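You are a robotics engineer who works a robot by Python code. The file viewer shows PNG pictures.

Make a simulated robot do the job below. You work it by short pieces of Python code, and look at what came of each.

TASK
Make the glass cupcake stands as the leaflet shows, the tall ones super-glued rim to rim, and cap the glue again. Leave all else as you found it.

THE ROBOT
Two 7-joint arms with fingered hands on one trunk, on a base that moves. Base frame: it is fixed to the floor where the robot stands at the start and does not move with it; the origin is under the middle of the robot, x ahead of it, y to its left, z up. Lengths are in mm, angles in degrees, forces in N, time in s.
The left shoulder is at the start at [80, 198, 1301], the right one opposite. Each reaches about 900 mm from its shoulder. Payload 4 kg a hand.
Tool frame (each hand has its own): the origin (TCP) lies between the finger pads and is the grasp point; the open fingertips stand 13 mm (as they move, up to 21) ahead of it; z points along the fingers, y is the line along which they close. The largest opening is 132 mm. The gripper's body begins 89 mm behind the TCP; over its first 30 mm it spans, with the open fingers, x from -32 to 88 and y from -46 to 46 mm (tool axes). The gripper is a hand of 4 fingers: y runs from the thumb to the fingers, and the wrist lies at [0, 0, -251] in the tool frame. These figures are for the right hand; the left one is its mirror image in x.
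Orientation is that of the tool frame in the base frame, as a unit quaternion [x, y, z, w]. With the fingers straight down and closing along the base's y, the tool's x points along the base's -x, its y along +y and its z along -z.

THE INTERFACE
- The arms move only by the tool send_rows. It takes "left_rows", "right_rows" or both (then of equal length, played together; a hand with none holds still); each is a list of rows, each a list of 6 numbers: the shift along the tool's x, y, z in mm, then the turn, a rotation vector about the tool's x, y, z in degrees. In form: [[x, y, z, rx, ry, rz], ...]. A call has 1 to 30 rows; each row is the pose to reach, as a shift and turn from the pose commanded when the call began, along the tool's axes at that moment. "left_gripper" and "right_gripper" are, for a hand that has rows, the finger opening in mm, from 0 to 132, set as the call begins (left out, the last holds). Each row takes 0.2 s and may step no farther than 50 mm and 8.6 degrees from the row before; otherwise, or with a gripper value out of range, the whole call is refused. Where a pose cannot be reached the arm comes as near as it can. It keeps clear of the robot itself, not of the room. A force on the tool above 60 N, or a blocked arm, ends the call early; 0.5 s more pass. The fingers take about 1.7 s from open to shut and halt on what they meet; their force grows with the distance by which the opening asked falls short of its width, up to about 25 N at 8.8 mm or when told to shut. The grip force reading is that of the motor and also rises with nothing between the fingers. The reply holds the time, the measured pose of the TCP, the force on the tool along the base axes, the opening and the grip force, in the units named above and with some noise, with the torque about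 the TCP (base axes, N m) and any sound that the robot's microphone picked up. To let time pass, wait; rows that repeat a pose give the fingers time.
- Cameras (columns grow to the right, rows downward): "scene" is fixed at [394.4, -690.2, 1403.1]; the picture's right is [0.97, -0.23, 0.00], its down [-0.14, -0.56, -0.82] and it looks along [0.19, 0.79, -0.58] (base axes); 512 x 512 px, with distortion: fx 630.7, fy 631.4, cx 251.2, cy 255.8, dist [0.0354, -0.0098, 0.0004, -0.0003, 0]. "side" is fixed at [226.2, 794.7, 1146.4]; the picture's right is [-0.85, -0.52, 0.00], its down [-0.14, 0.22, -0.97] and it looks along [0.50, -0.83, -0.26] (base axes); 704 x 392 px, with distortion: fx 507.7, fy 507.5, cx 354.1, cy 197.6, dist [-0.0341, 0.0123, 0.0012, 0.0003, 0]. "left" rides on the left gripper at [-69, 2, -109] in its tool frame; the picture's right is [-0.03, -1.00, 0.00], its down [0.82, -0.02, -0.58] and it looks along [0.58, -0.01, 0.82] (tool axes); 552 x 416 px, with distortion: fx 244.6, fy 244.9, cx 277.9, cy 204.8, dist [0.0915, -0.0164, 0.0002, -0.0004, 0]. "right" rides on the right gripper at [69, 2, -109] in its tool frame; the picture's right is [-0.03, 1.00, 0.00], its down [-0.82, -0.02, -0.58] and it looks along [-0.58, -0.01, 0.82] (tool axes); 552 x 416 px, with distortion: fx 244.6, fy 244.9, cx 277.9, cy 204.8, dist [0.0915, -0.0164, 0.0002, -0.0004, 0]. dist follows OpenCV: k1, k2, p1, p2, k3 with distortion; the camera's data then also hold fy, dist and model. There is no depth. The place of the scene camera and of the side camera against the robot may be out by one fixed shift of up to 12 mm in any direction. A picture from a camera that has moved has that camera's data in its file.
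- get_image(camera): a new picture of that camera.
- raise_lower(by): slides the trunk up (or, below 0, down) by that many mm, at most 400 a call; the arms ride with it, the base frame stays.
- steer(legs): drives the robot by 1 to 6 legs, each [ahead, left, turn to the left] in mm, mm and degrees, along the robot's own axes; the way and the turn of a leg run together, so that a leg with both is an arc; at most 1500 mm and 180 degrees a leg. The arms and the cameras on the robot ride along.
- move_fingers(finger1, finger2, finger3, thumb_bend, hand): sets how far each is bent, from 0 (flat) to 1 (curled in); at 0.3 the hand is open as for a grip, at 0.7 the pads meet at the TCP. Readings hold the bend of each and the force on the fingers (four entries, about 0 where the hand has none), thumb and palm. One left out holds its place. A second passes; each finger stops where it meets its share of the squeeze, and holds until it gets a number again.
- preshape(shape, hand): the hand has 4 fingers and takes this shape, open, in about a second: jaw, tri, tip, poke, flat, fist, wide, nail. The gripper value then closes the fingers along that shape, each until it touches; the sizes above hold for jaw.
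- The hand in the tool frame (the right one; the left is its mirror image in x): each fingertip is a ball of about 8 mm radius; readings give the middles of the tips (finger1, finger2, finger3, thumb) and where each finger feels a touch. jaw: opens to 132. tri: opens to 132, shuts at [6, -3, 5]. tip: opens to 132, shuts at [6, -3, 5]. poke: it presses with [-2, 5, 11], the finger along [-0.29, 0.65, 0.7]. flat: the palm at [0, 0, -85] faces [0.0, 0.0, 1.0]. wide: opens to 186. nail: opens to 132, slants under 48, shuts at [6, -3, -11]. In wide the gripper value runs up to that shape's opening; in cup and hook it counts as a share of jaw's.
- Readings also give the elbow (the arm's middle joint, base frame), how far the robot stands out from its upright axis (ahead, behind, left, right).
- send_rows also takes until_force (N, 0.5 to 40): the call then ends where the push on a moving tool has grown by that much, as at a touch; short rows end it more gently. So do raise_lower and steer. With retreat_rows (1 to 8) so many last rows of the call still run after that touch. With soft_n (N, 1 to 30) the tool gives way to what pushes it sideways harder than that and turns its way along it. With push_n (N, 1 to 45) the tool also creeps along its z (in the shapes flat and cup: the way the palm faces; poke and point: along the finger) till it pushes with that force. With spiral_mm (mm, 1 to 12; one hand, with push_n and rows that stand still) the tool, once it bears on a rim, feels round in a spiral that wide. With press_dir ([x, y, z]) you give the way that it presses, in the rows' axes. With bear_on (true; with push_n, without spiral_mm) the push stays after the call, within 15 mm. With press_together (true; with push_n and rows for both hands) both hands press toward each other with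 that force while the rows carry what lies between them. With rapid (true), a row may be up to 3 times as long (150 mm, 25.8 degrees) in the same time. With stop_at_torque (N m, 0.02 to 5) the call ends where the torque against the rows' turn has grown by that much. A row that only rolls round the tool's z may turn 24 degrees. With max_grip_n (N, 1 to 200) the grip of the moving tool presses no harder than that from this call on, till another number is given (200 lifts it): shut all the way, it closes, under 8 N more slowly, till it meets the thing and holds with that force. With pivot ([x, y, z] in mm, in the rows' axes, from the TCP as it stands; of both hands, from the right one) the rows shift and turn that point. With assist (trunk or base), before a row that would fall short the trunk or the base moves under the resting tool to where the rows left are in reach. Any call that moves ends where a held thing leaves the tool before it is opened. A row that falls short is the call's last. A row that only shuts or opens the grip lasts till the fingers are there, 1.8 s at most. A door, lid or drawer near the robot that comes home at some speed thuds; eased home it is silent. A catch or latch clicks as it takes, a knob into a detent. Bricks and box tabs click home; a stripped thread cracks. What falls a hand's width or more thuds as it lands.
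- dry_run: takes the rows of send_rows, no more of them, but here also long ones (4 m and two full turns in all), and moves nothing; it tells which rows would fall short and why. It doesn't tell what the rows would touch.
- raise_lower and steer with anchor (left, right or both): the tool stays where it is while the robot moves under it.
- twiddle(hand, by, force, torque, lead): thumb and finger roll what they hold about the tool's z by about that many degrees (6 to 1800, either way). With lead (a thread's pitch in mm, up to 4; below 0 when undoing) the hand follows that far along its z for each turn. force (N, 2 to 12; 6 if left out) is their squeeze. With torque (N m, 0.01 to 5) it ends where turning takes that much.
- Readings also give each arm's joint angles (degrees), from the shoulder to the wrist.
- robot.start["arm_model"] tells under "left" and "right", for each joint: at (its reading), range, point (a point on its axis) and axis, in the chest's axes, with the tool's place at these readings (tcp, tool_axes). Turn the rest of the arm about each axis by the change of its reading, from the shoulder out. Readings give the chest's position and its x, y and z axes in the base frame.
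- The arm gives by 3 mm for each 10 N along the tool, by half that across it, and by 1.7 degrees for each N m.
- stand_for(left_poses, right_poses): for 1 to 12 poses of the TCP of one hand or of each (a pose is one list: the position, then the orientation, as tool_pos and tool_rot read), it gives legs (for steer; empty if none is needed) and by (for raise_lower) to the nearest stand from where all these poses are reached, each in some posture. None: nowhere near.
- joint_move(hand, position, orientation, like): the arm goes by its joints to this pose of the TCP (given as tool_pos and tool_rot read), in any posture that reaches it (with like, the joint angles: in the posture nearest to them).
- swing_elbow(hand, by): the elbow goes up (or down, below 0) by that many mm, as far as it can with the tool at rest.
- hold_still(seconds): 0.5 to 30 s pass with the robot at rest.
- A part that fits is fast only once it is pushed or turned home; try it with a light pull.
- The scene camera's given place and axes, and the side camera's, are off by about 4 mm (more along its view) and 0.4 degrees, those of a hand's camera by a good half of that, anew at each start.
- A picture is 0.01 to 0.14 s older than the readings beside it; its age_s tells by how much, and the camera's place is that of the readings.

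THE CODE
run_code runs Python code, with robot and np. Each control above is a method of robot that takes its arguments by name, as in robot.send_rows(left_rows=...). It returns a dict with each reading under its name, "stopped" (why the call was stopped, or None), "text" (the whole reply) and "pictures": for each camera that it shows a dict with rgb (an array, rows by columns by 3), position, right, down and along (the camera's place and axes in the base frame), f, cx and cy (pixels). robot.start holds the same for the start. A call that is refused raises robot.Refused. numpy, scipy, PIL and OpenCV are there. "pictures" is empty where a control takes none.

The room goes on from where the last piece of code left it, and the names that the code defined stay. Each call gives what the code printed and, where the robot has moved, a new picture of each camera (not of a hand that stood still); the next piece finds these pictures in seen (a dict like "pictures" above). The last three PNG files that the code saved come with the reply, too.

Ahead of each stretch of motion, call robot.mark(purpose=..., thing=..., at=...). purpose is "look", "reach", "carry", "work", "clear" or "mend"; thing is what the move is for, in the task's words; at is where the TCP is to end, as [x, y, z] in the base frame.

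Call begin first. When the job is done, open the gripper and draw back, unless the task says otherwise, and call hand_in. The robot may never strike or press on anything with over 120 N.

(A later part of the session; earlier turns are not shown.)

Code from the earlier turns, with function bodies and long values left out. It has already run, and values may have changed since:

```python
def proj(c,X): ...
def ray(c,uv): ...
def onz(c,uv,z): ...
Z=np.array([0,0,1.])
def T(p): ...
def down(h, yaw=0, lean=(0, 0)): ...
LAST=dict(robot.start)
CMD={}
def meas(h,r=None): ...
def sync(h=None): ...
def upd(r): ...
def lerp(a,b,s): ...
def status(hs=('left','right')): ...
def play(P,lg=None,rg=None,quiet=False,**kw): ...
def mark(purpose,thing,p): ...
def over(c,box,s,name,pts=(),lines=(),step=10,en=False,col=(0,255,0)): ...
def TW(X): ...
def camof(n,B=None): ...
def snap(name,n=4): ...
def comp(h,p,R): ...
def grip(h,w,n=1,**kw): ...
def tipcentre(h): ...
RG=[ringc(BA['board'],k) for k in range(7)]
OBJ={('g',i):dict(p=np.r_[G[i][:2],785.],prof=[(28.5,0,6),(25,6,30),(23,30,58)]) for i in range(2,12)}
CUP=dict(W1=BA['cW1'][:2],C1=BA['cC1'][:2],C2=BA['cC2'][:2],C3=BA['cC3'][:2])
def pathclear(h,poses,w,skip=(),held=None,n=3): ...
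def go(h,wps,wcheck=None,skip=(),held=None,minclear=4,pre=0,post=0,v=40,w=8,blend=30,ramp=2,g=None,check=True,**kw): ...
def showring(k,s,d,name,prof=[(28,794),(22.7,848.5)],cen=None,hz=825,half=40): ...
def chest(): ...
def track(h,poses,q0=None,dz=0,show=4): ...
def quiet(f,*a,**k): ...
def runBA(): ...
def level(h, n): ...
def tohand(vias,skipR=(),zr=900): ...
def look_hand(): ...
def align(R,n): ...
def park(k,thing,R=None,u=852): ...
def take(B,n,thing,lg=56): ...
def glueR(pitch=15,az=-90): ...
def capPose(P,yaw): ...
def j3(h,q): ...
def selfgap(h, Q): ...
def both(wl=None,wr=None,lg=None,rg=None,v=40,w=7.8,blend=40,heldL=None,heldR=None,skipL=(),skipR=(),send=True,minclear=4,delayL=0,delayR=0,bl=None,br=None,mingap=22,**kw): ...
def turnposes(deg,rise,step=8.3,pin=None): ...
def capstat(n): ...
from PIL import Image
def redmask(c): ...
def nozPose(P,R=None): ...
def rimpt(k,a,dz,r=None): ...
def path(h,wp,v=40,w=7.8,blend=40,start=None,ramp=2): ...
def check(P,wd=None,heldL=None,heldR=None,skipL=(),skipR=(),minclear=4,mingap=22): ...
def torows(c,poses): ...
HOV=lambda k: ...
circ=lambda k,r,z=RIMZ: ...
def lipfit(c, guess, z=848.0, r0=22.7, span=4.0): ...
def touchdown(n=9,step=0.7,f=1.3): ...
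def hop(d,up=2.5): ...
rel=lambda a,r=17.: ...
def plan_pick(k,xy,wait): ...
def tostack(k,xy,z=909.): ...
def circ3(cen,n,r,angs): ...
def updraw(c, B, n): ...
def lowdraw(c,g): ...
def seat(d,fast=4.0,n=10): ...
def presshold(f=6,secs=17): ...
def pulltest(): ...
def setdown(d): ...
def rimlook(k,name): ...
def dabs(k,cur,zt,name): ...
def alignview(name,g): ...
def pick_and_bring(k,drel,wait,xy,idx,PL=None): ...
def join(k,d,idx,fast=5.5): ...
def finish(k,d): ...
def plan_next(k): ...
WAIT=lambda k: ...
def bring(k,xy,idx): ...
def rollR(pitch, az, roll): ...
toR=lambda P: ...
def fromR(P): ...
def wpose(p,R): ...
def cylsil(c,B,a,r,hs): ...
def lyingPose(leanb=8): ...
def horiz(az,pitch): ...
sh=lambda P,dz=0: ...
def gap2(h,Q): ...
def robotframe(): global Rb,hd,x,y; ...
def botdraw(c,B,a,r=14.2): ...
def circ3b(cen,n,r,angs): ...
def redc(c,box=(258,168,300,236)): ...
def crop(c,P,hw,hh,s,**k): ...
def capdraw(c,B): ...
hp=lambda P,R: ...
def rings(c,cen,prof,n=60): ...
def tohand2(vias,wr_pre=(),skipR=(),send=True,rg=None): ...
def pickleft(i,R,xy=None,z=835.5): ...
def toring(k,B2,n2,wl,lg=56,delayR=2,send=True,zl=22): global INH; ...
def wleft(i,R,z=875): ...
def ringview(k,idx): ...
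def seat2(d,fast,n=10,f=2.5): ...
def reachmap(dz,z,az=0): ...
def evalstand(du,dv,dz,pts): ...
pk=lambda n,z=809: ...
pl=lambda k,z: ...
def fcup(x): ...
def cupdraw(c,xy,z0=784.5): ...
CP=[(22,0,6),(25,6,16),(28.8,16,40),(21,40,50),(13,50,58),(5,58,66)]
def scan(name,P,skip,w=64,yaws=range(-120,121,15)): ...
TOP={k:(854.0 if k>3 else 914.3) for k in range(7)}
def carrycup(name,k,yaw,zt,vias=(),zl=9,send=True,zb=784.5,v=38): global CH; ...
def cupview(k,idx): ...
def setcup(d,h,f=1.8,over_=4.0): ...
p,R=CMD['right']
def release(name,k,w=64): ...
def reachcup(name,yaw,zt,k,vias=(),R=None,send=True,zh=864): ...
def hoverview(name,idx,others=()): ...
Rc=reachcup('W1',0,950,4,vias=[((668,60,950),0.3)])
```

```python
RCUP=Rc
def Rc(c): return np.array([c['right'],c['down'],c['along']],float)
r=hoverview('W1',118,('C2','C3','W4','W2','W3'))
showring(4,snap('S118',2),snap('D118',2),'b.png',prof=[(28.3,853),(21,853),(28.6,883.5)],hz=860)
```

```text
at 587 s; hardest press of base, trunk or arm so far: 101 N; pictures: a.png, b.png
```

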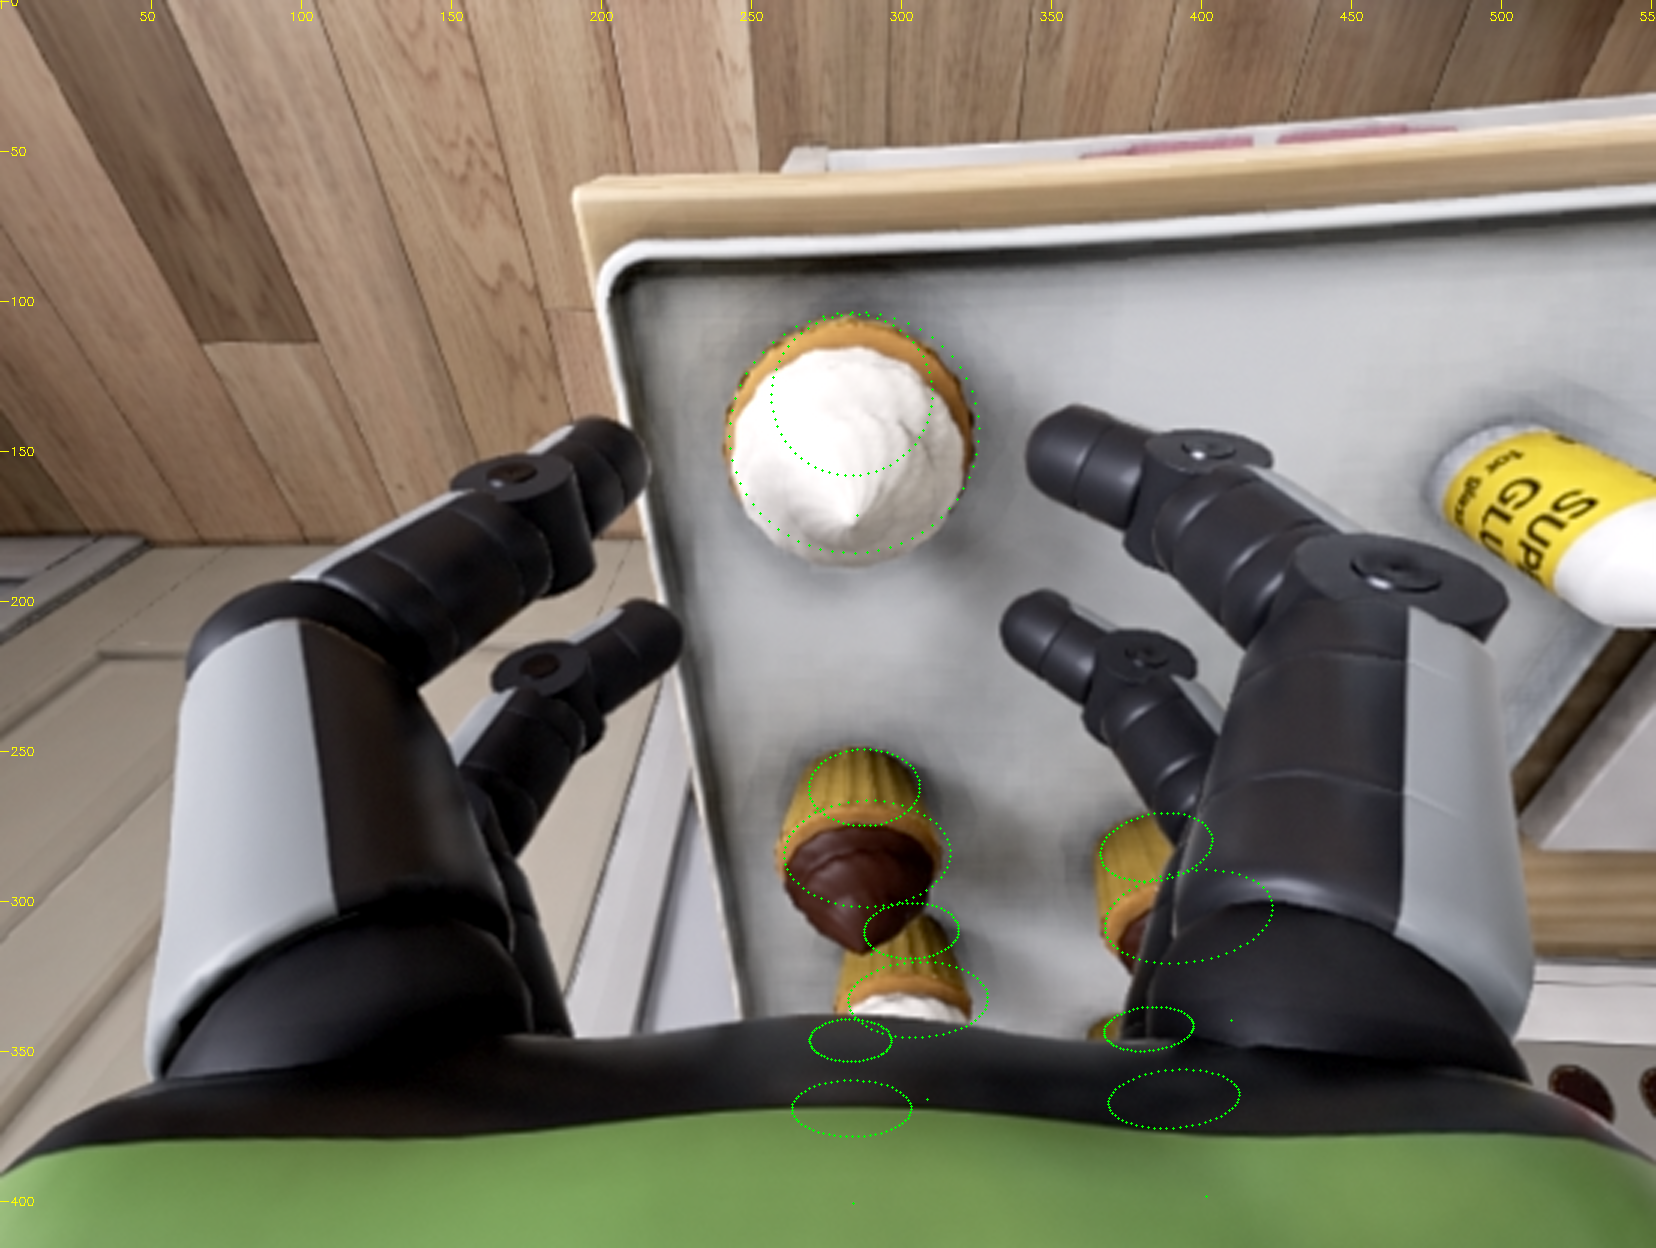

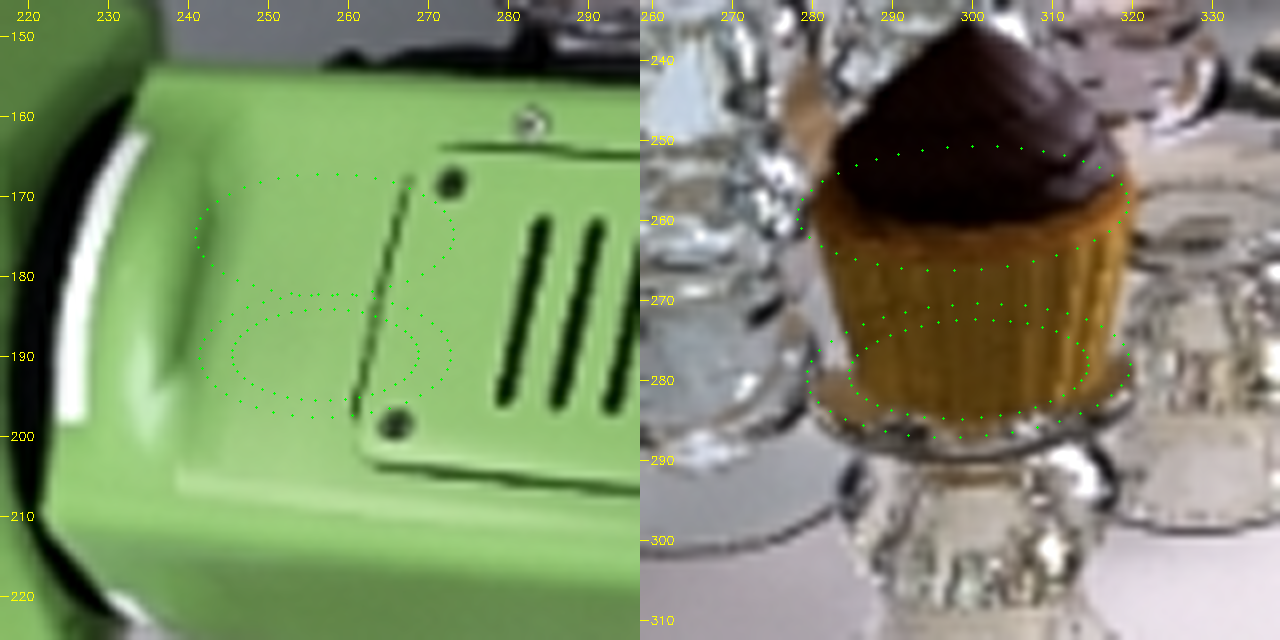

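```python
def pickcup(name,R,xy=None,z=809):
    xy=CUP[name] if xy is None else np.array(xy,float)
    go('right',[comp('right',np.r_[xy,z],R)],v=16,skip=[('c',name),'table'],quiet=True)
    grip('right',20,max_grip_n=3.5); tc=tipcentre('right'); print(tc,LAST['right_touch'])
    ff=LAST['right_finger forces']; assert min(ff[0],ff[1],ff[2],ff[4])>0.4 and 29.5<tc[2]<34
for k in range(7): TOP[k]=852.3 if k>3 else 912.8
pickcup('W1',RCUP,xy=(640.2,-336.0))
carrycup('W1',0,15,915,vias=[((690,-130,966),0.35)],zl=10)
b=cupview(0,119)
```

```text
6 rows; clearance [(92.5, ('b', 0)), (100.7, ('c', 'C3')), (142.4, ('c', 'C2'))] | every row is in reach
t 589.6 stopped: None []
  right pos [ 640.  -333.6  805.7] err [ 0.5 -0.3 -2.8] rot err 0.28 F [-0.1  0.1  0.2] w 36.3 gf 3.9 ff [1.6, 2.9, 1.5, 0.0, 2.8, 0.1] 
     q [44.7, 10.9, 26.9, 51.8, 34.7, -108.8, -99.6] elbow [ 419.2 -118.8 1097.5]
   tips [[17.7, 25.3, 5.3], [-17.8, 26.1, 5.7], [-18.9, -24.4, 4.3], [18.9, -25.8, 4.0]]
[ 0.2 -0.1 31.3] [[14.9, 20.2, 4.1], [-16.3, 19.9, 4.0], [-14.8, -19.5, 3.4], [15.1, -19.5, 3.8]]
right 21 rows [(6.7, ('g', 8)), (27.4, ('g', 7)), (27.9, ('g', 6))] column gap 57 end q [ -27.   13.   52.   38.   46. -128.  -32.]
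hand to hand min 169.0 at row 20 end 169.0
['every row is in reach']
gap2 50.669388011117476
t 594.2 stopped: None []
  right pos [761.8 232.4 945.6] err [ 2.3  0.5 -1.2] rot err 0.25 F [-0.4 -0.2 -0.4] w 36.4 gf 3.7 ff [1.4, 2.7, 1.5, 0.1, 2.7, 0.1] 
     q [-27.1, 12.5, 53.9, 35.2, 45.1, -126.7, -32.7] elbow [ 487.9   92.4 1171.7]
[ 0.2 -0.1 31.3] [[14.4, 20.9, 4.5], [-15.7, 20.0, 4.0], [-14.9, -19.8, 3.5], [16.2, -19.6, 3.9]]
cup bottom [761.8 232.4 924.4] stand [760.1 231.6] 912.8
at 594 s; hardest press of base, trunk or arm so far: 101 N; pictures: scene, right, side, a.png
```

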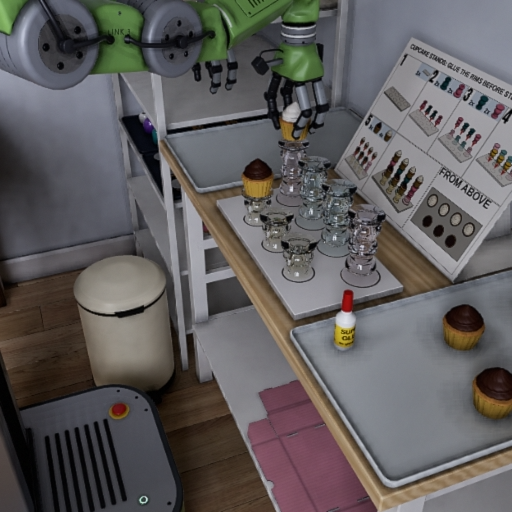

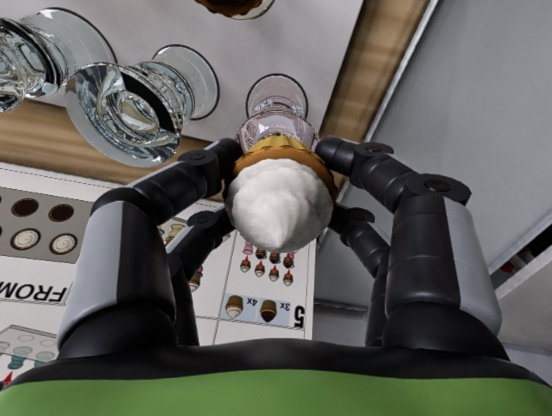

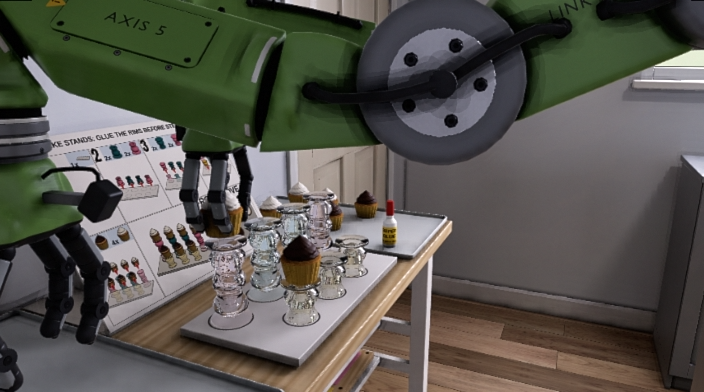

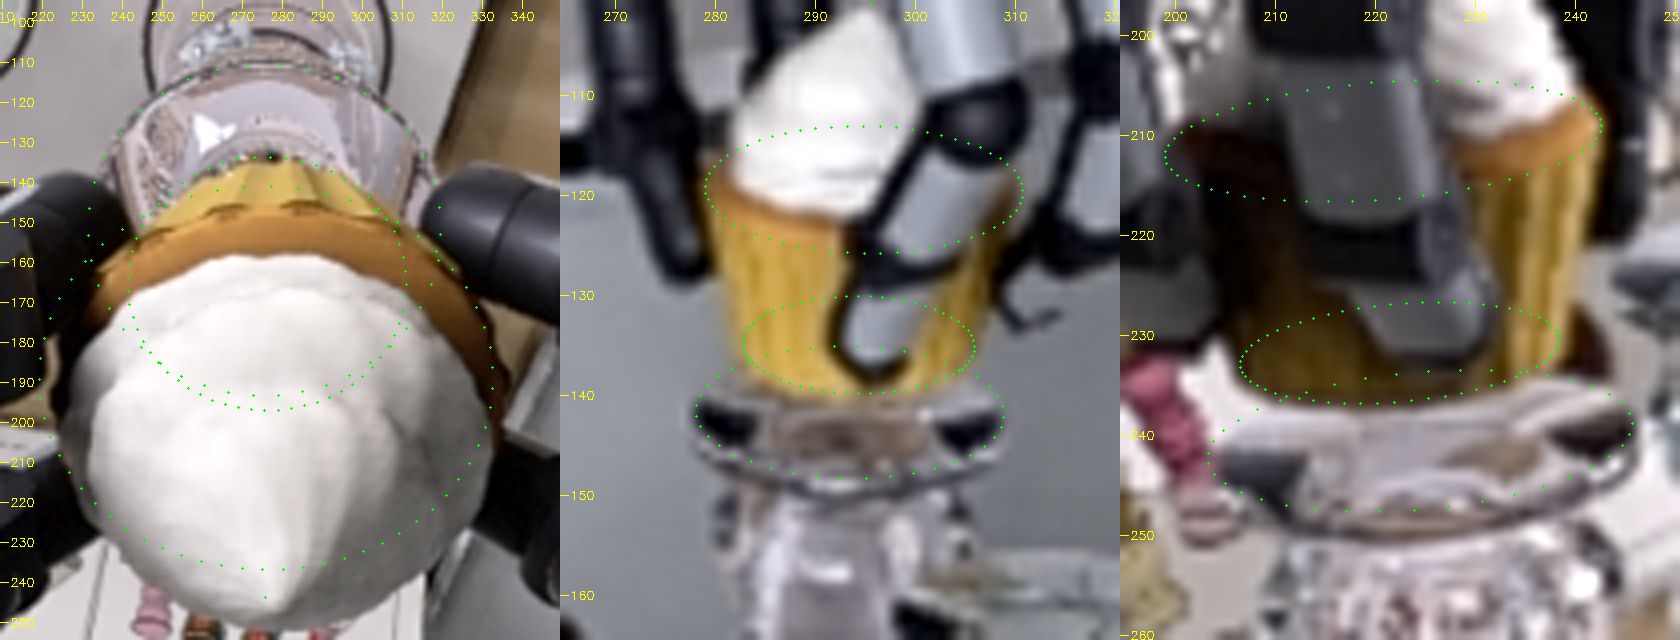

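```python
setcup((-1.3,-0.9),10,over_=6)
b=cupview(0,120)
```

```text
t 596.7 stopped: stopped in row 10 (right hand): the force on the tool changed by as much as was asked; the commanded pose now lies on the row's line, as far along as the tool got []
  right pos [759.8 233.4 932.6] err [0. 0. 0.] rot err 0.00 F [ 0.1 -1.   0.1] w 36.3 gf 3.9 ff [1.8, 2.5, 1.5, 0.0, 3.0, 0.0] 
     q [-27.1, 12.1, 52.4, 35.8, 43.8, -124.6, -34.0] elbow [ 485.2   87.4 1167.4]
[ 0.  -0.2 31.2]
cup bottom [759.8 233.5 911.4] stand [760.1 231.6] 912.8
at 597 s; hardest press of base, trunk or arm so far: 101 N; pictures: scene, right, side, a.png
```

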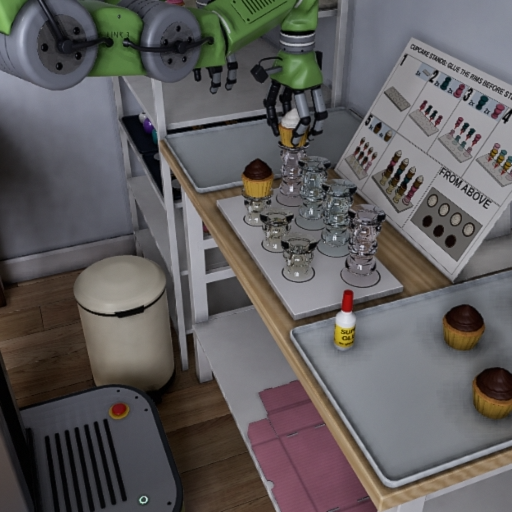

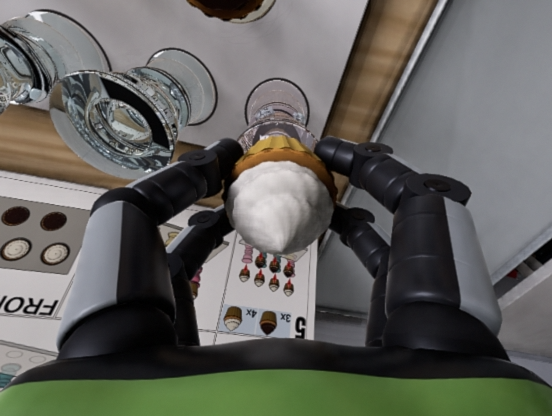

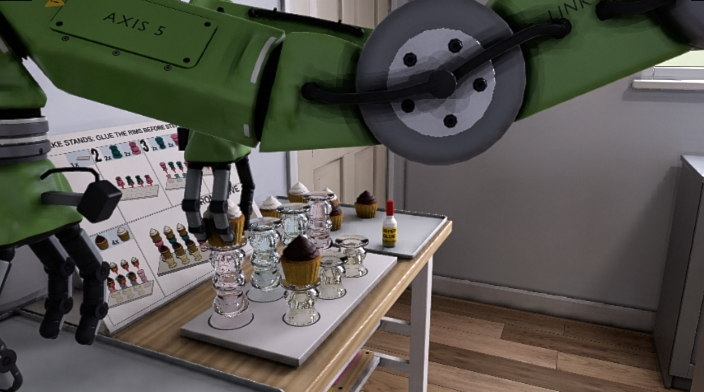

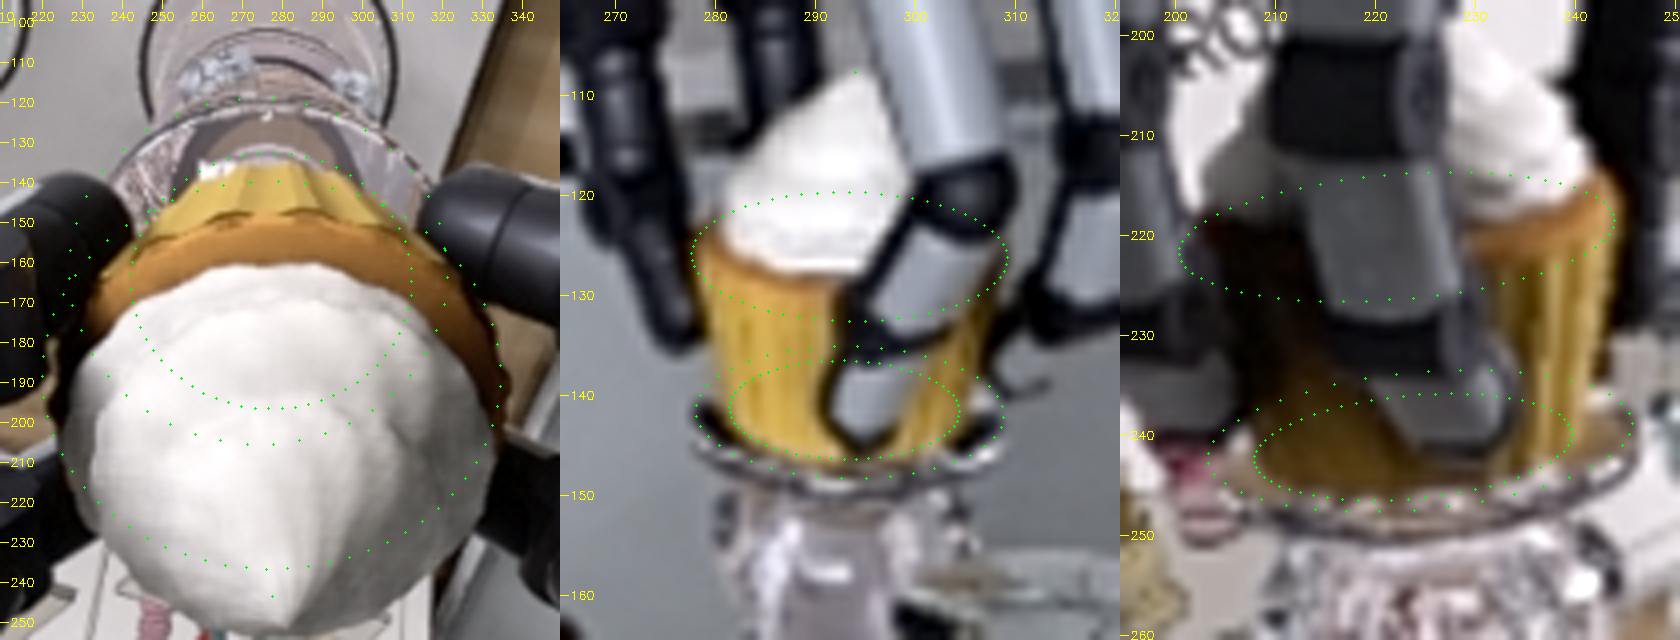

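```python
release('W1',0,60)
DU,DV=140,-190
p0,R0=CMD['right']; Rn=down('right',0)
end=np.r_[CUP['C2']-[DU,DV],962]
wps=[(np.r_[p0[:2],1003],R0),((735,130,1000),lerp((p0,R0),(p0,Rn),0.5)[1]),(end,Rn)]
P={'right':path('right',wps,blend=22)}
ok,dm=check(P,minclear=3); g=gap2('right',quiet(track,'right',P['right'])).min(); print('gap2',g)
assert ok and g>22
mark('reach','chocolate cupcake',np.r_[CUP['C2'],809])
play(P)
r=camof('R113'); s=snap('S121',2)
for z in (0,100,200,300):
    print(z,'base front',[np.round(T(onz(r,np.array(uv,float),z))) for uv in [(383,72),(400,120),(420,147)]],'deck',np.round(T(onz(s,np.array((182.,485)),z))),'shelf',[np.round(T(onz(s,np.array(uv,float),z))) for uv in [(195,330),(275,505)]],'leg foot',np.round(T(onz(s,np.array((201.,381)),z))))
showring(0,s,snap('D121',2),'b.png',prof=[(28.3,913),(21,912),(28.6,942.5)],hz=925)
```

```text
t 598.6 stopped: None []
  right pos [758.9 229.4 932.9] err [-0.9 -4.   0.3] rot err 0.00 F [ 0.6 -0.2 -0.3] w 59.6 gf 0.0 ff [0.0, 0.1, 0.1, 0.1, 0.0, 0.1] 
     q [-26.9, 11.6, 52.7, 36.1, 43.9, -124.6, -34.2] elbow [ 483.2   88.5 1168.1]
   tips [[18.0, 37.0, 5.3], [-18.6, 38.3, 5.0], [-18.2, -37.0, 5.1], [18.7, -38.1, 5.1]]
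right 11 rows [(4.5, ('on', 0)), (18.8, ('g', 8)), (25.5, ('g', 6))] column gap 35 end q [   4.  -26.   78.   57.   55. -141.  -39.]
hand to hand min 168.0 at row 0 end 423.0
['every row is in reach']
gap2 37.94734371680812
t 601.4 stopped: None []
  right pos [686.1 -31.5 963.5] err [-0.2 -4.5  1.5] rot err 0.27 F [0.5 0.3 0. ] w 59.6 gf 0.1 ff [0.1, 0.0, 0.1, 0.0, 0.0, 0.0] 
     q [4.6, -26.6, 79.7, 56.3, 55.1, -141.2, -39.5] elbow [ 386.9   -9.7 1146.1]
0 base front [array([420.,  52.,   0.]), array([447., 244.,   0.]), array([436., 399.,   0.])] deck [484. 247.   0.] shelf [array([684., 800.,   0.]), array([684., 109.,   0.])] leg foot [635. 573.   0.]
100 base front [array([438.,  18., 100.]), array([462., 189., 100.]), array([453., 329., 100.])] deck [472. 177. 100.] shelf [array([657., 691., 100.]), array([658.,  48., 100.])] leg foot [612. 480. 100.]
200 base front [array([456., -17., 200.]), array([478., 135., 200.]), array([470., 259., 200.])] deck [460. 106. 200.] shelf [array([631., 581., 200.]), array([631., -12., 200.])] leg foot [589. 386. 200.]
300 base front [array([475., -52., 300.]), array([494.,  80., 300.]), array([486., 188., 300.])] deck [447.  36. 300.] shelf [array([604., 472., 300.]), array([605., -73., 300.])] leg foot [566. 293. 300.]
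at 601 s; hardest press of base, trunk or arm so far: 101 N; pictures: scene, right, side, b.png
```

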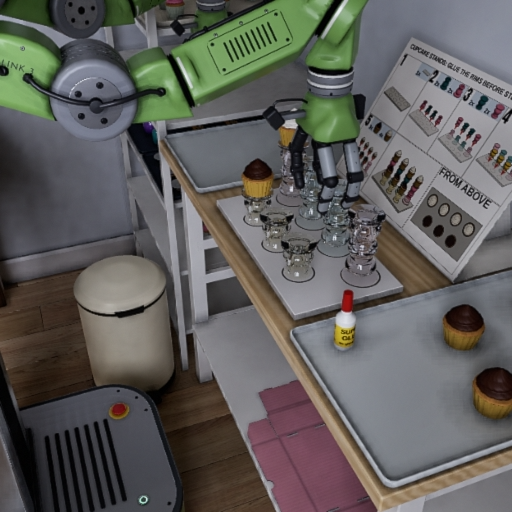

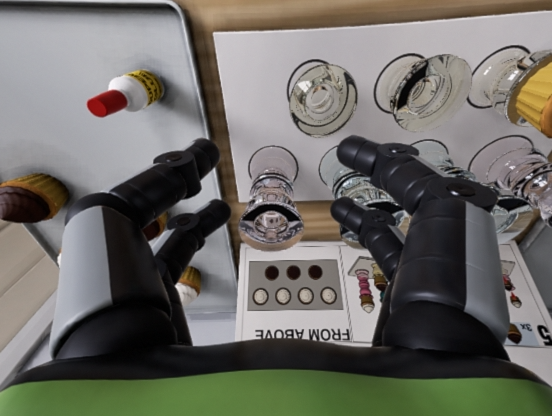

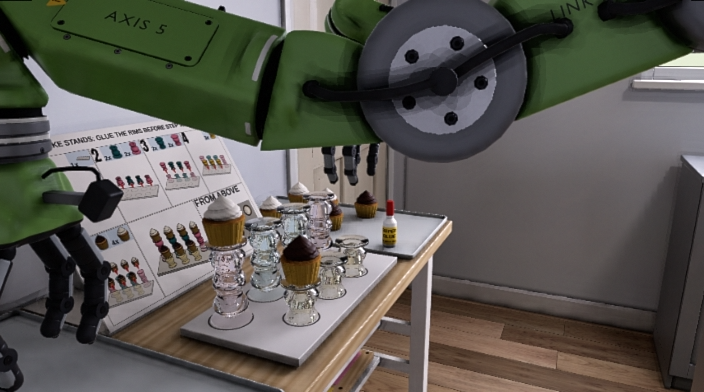

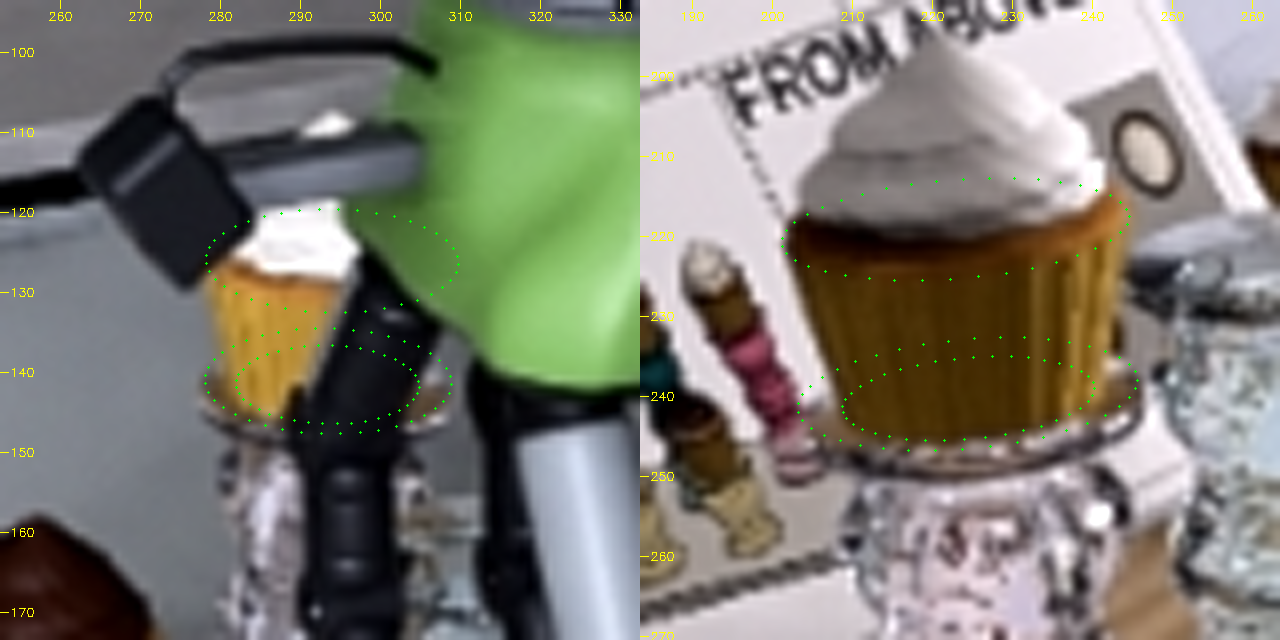

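```python
def tri(obs):
    A=np.zeros((3,3)); b=np.zeros(3)
    for c,uv in obs:
        dd=np.atleast_2d(ray(c,np.array(uv,float)))[0]; dd=dd/np.linalg.norm(dd); M=np.eye(3)-np.outer(dd,dd); A+=M; b+=M@c['position']
    X=np.linalg.solve(A,b); return T(X),[np.round(proj(c,X)[0]-uv,1) for c,uv in obs]
r=camof('R113'); r2=camof('R118'); s=camof('S121'); d=camof('D121')
print('red',tri([(r,(472,146)),(s,(118.5,409.5))])); print('power',tri([(r,(438,75.5)),(s,(143.5,500))]))
def plane_lines(c,us,z,vs): return [proj(c,TW([(u_,v_,z) for v_ in vs])) for u_ in us]
Image.fromarray(over(r,(350,0,552,220),5,None,en=0.7,step=20)).save('a.png')
Image.fromarray(over(r2,(180,20,552,100),4,None,en=0.7,step=20)).save('b.png')
Image.fromarray(over(s,(60,280,420,512),4,None,en=0.7,step=20)).save('c.png')
```

```text
red (array([368.2, 321.1, 251.4]), [array([0.3, 0.2]), array([0.1, 0.4])])
power (array([370. ,  66.2, 250.5]), [array([-0.2, -0.1]), array([-0.2, -0.2])])
at 601 s; hardest press of base, trunk or arm so far: 101 N; pictures: a.png, b.png, c.png
```

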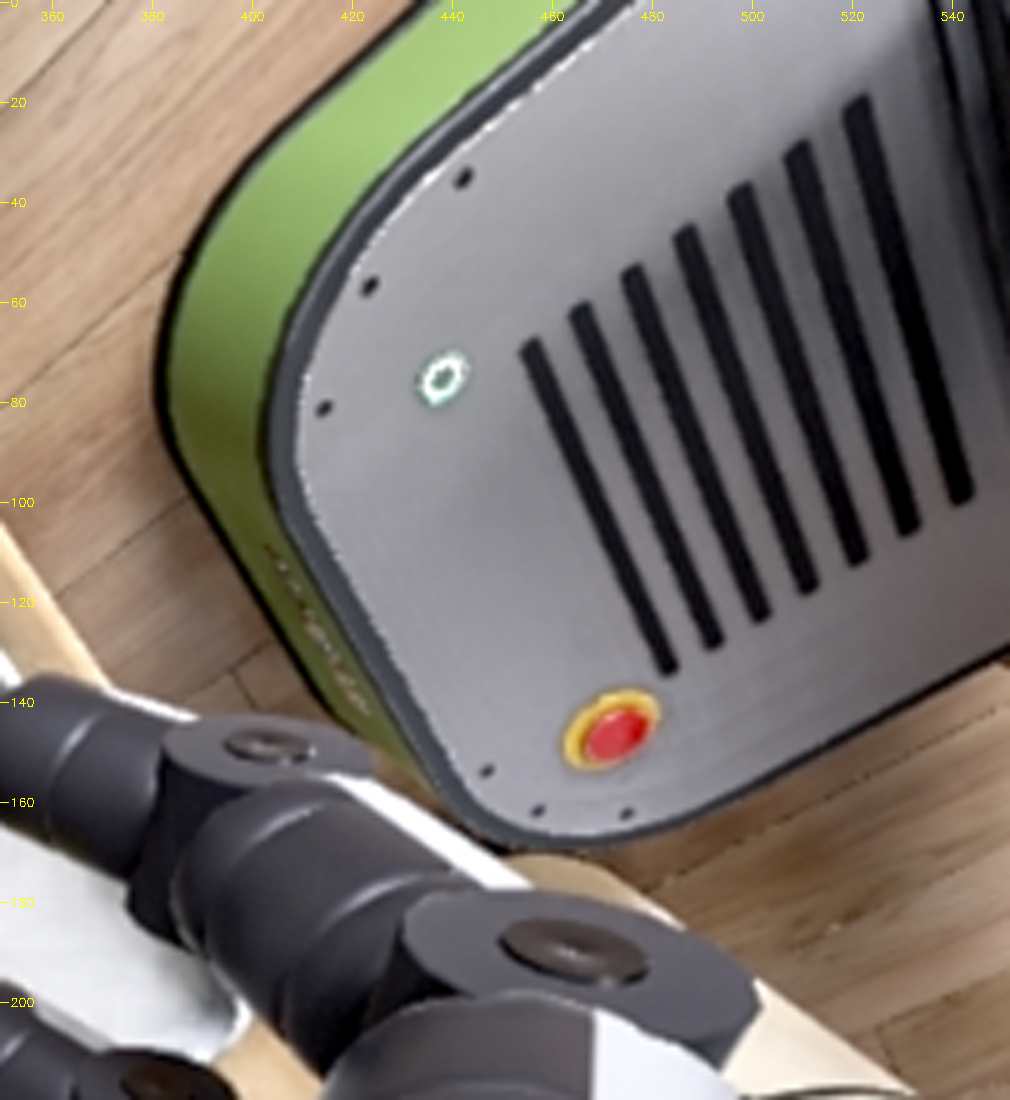

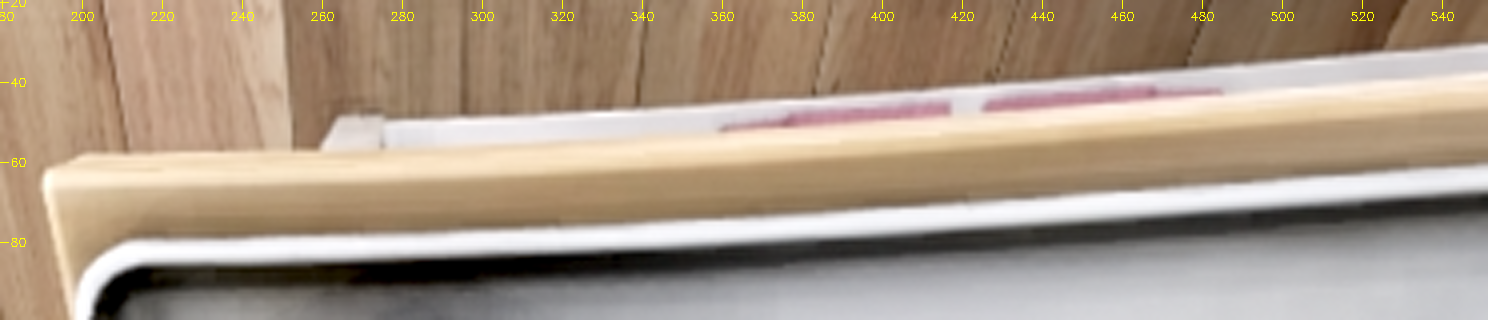

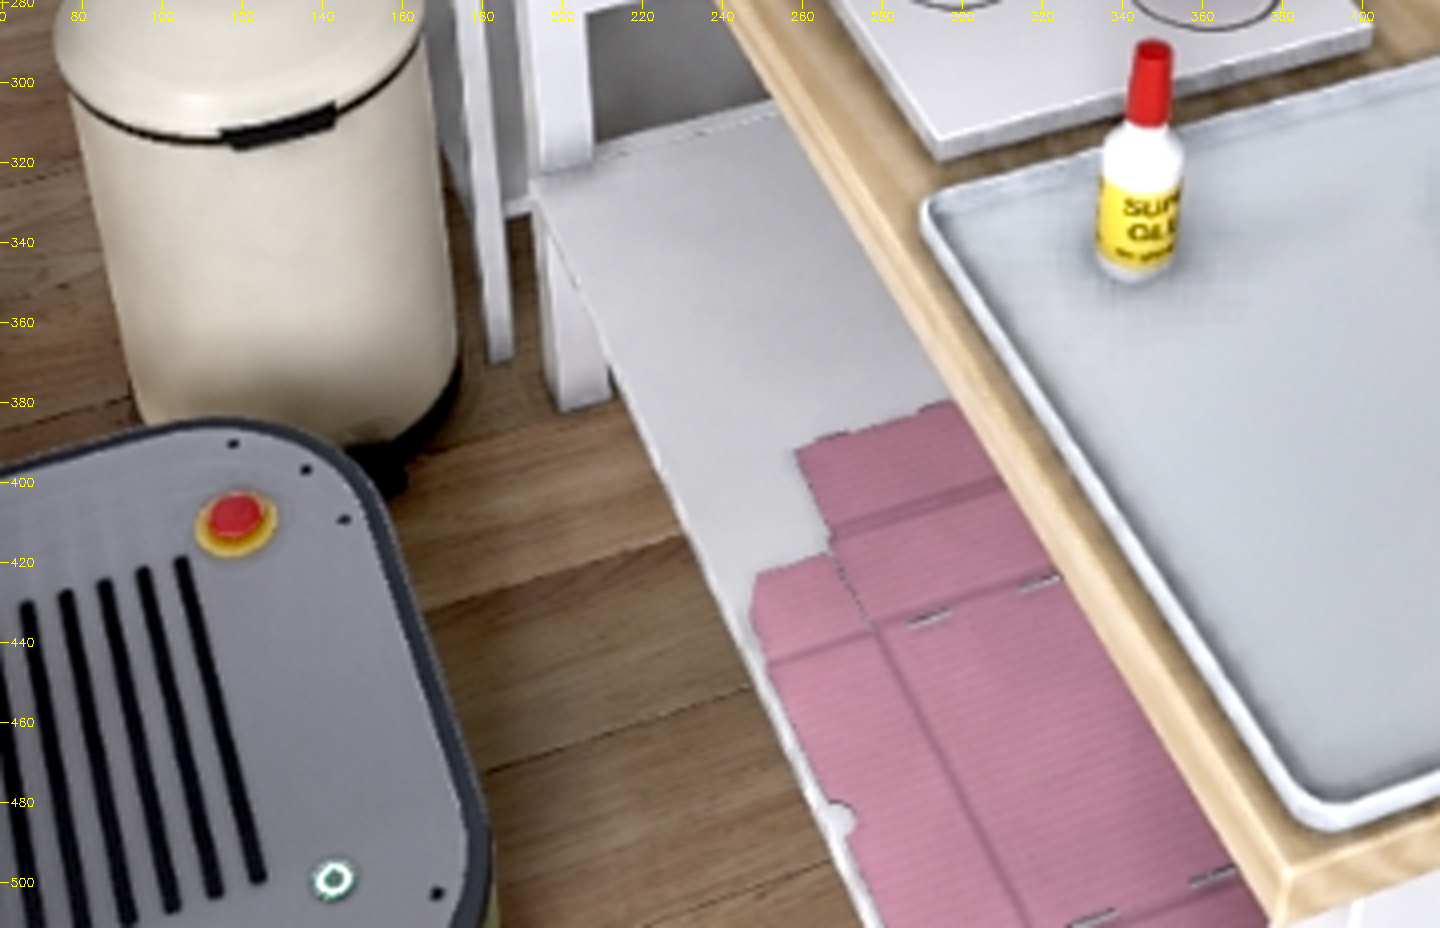

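```python
DU,DV=137,-200
for h in ('left','right'):
    p,R=CMD[h]; print(h,pathclear(h,[(p+np.array([DU,DV,0])*f,R) for f in np.linspace(0,1,15)],60))
rr=upd(robot.steer(legs=[[DU,DV,0]])); sync('left'); sync('right'); robotframe(); status()
print([l for l in rr['text'].split('\n') if 'leant' in l or 'bump' in l],chest())
r=hoverview('C2',122,('C3','W4','W2','W3'))
```

```text
left [(32.7, 'rack'), (50.9, ('on', 0)), (59.8, ('g', 8))]
right [(33.5, ('g', 1)), (50.2, ('g', 7)), (84.4, ('b', 0))]
t 607.4 stopped: stopped in leg 1: the robot was blocked (the scanner: something stands in the base's way); the commanded pose is now the measured one []
  left pos [820.2 374.7 936.1] err [0. 0. 0.] rot err 0.00 F [ 0.6  0.4 -0.9] w 56.0 gf 0.0 ff [0.0, 0.0, 0.1, 0.1, 0.1, 0.0] 
     q [18.7, -13.4, 68.6, 50.4, 46.1, -132.7, -51.2] elbow [ 532.2  262.8 1143.1]
  right pos [ 801.8 -198.3  962.3] err [0. 0. 0.] rot err 0.00 F [ 0.5  0.5 -0.6] w 59.6 gf 0.0 ff [0.1, 0.0, 0.1, 0.0, 0.1, 0.0] 
     q [4.4, -26.5, 79.7, 56.3, 54.9, -141.2, -39.5] elbow [ 502.4 -175.4 1146.2]
[] (array([ 342.3,   26. , 1369.6]), array([[ 1., -0.,  0.],
       [ 0.,  1.,  0.],
       [-0., -0.,  1.]]))
at 607 s; hardest press of base, trunk or arm so far: 101 N; pictures: scene, right, left, side, a.png
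```

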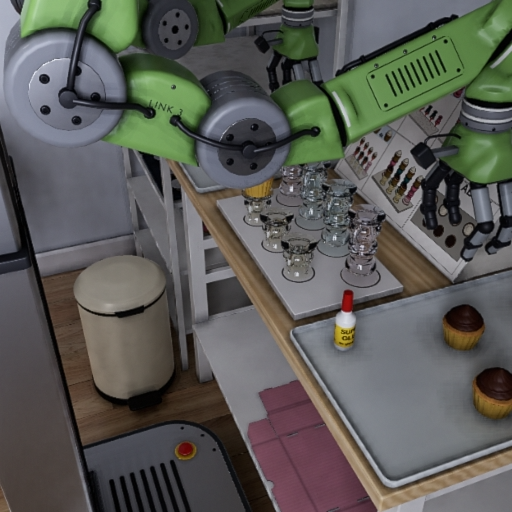

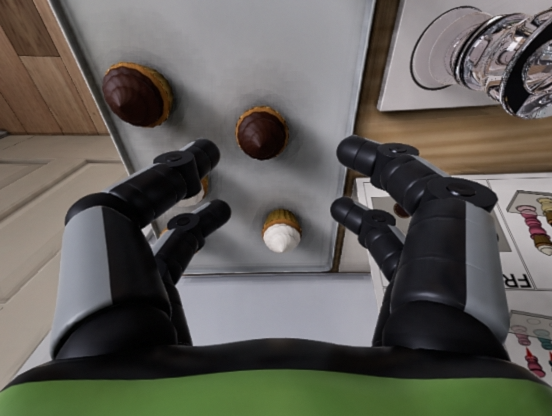

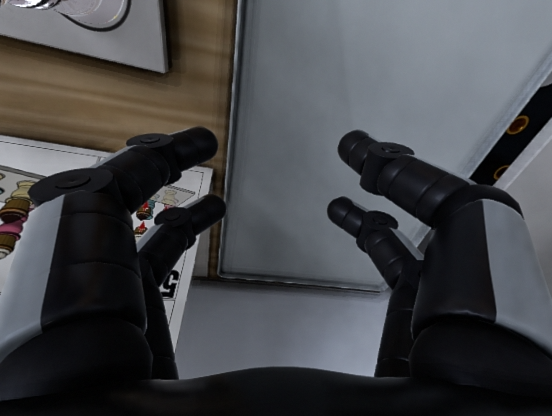

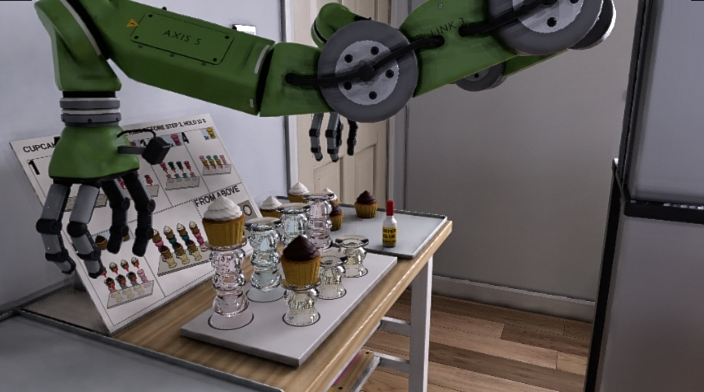

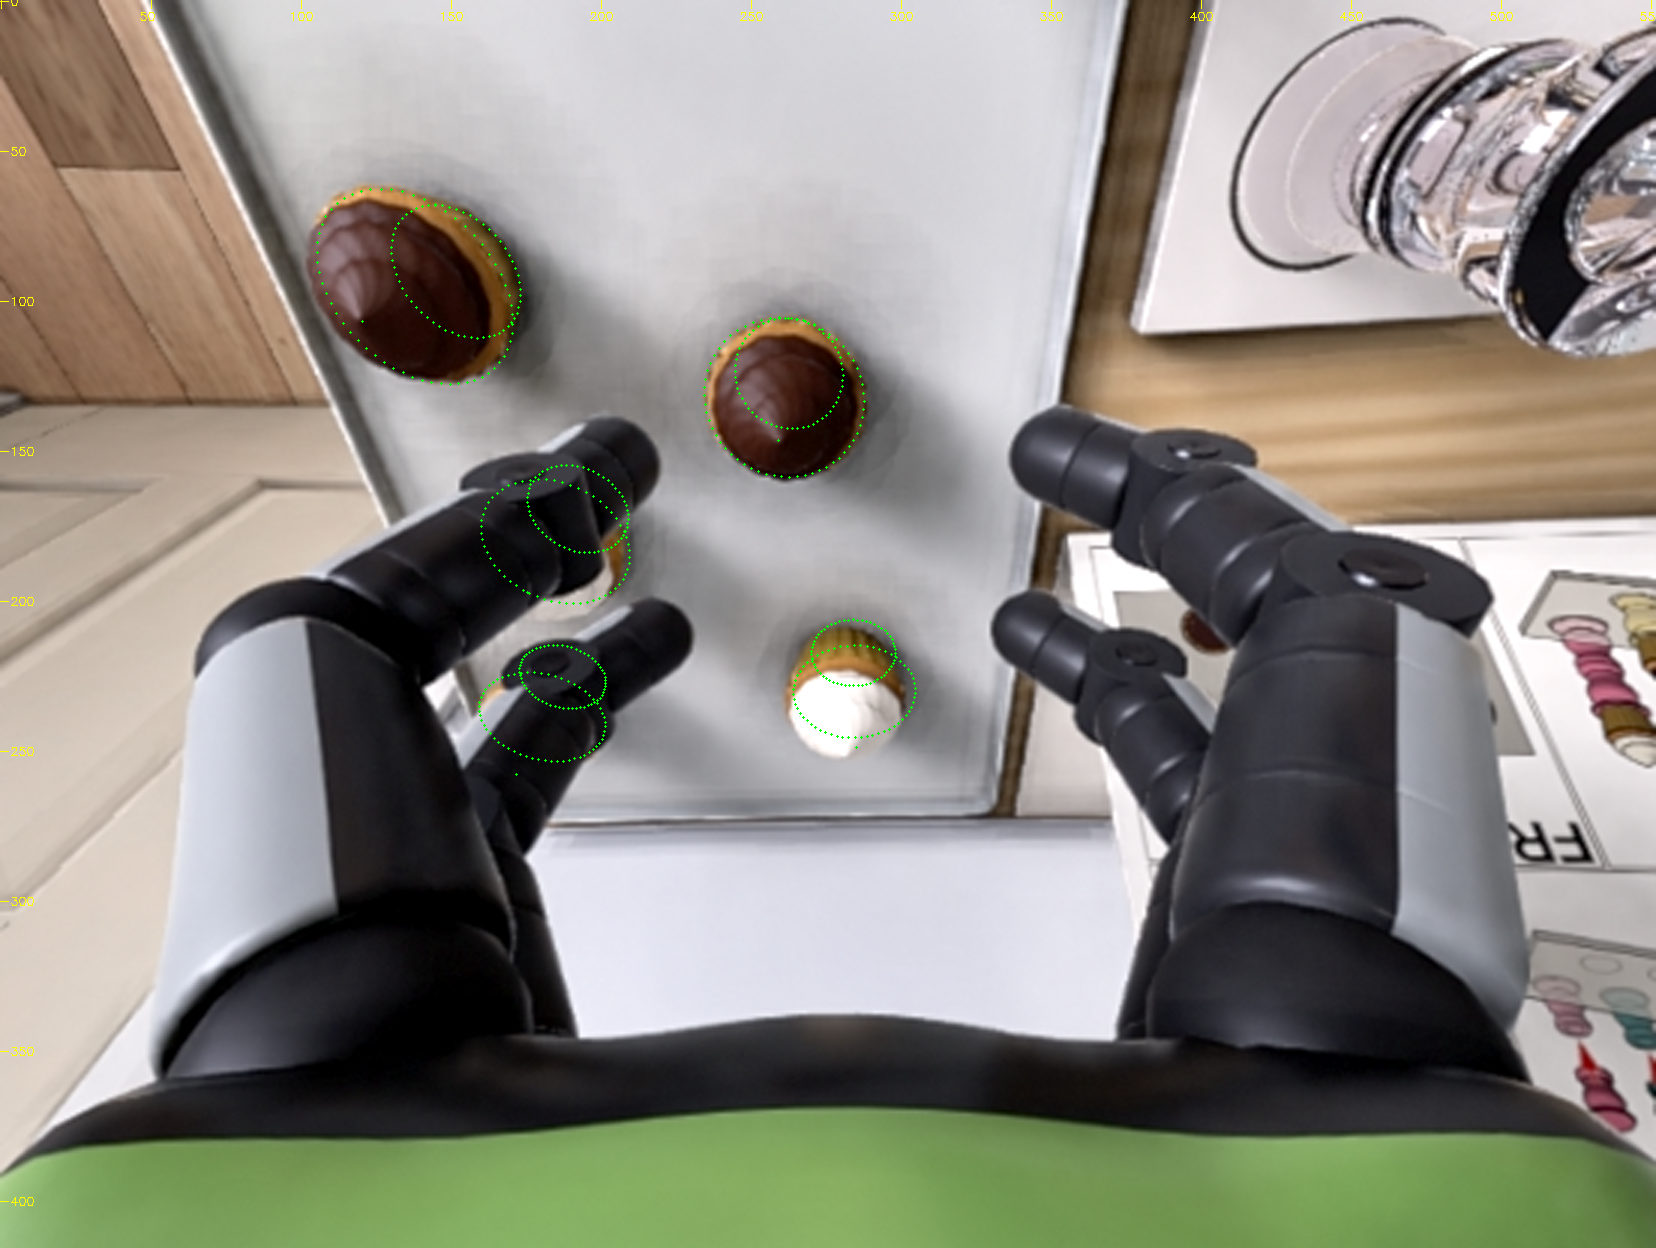

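```python
CUP['W2']=np.array([970.,-196.5]); CUP['W4']=np.array([885.,-315.5]); CUP['W3']=np.array([981.,-345.]); CUP['C3']=np.array([789.8,-333.8])
for k_ in ('W2','W3','W4','C3'): OBJ[('c',k_)]['p'][:2]=CUP[k_]
RCUP=down('right',0)
mark('reach','chocolate cupcake',np.r_[CUP['C2'],809])
go('right',[comp('right',np.r_[CUP['C2']+[-2,1.5],895],RCUP),comp('right',np.r_[CUP['C2'],862],RCUP)],v=30,g=64,quiet=True)
pickcup('C2',RCUP)
scan('k5',np.r_[RG[5][:2],877],[('y',5)],w=58,yaws=range(-45,61,15))
P=carrycup('C2',5,0,915,vias=[((715,-110,925),0.5),((674,-20,920),0.9)],send=False)
```

```text
6 rows; clearance [(23.6, ('c', 'C2')), (45.0, ('c', 'W4')), (51.3, ('c', 'C3'))] | every row is in reach
6 rows; clearance [(27.1, ('c', 'W4')), (32.1, ('c', 'C3')), (82.1, ('b', 0))] | every row is in reach
t 612.4 stopped: None []
  right pos [ 826.5 -216.7  808.5] err [2.1 0.5 0.3] rot err 0.25 F [-0.1 -0.8  1.3] w 36.5 gf 2.7 ff [2.0, 1.7, 1.6, 0.0, 2.0, 0.0] 
     q [6.8, -10.8, 49.5, 51.6, 35.6, -110.0, -60.6] elbow [ 523.1 -182.5 1095.6]
   tips [[17.7, 27.0, 5.6], [-17.6, 26.2, 5.1], [-18.3, -25.8, 4.8], [19.6, -27.0, 4.7]]
[ 1.1 -0.3 32.2] [[15.0, 21.8, 3.5], [-15.0, 19.8, 3.9], [-15.5, -20.4, 3.2], [16.5, -21.1, 4.2]]
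k5 -45:7 -30:2 -15:1 0:7 15:2 30:1 45:7 60:12
right 15 rows [(5.4, ('y', 5)), (9.4, ('g', 1)), (16.4, ('on', 4))] column gap 25 end q [ -47.  -31.   74.   55.   42. -121.   -1.]
hand to hand min 178.0 at row 13 end 180.0
['every row is in reach']
gap2 31.861900378976742
at 612 s; hardest press of base, trunk or arm so far: 101 N; pictures: scene, right, side
```

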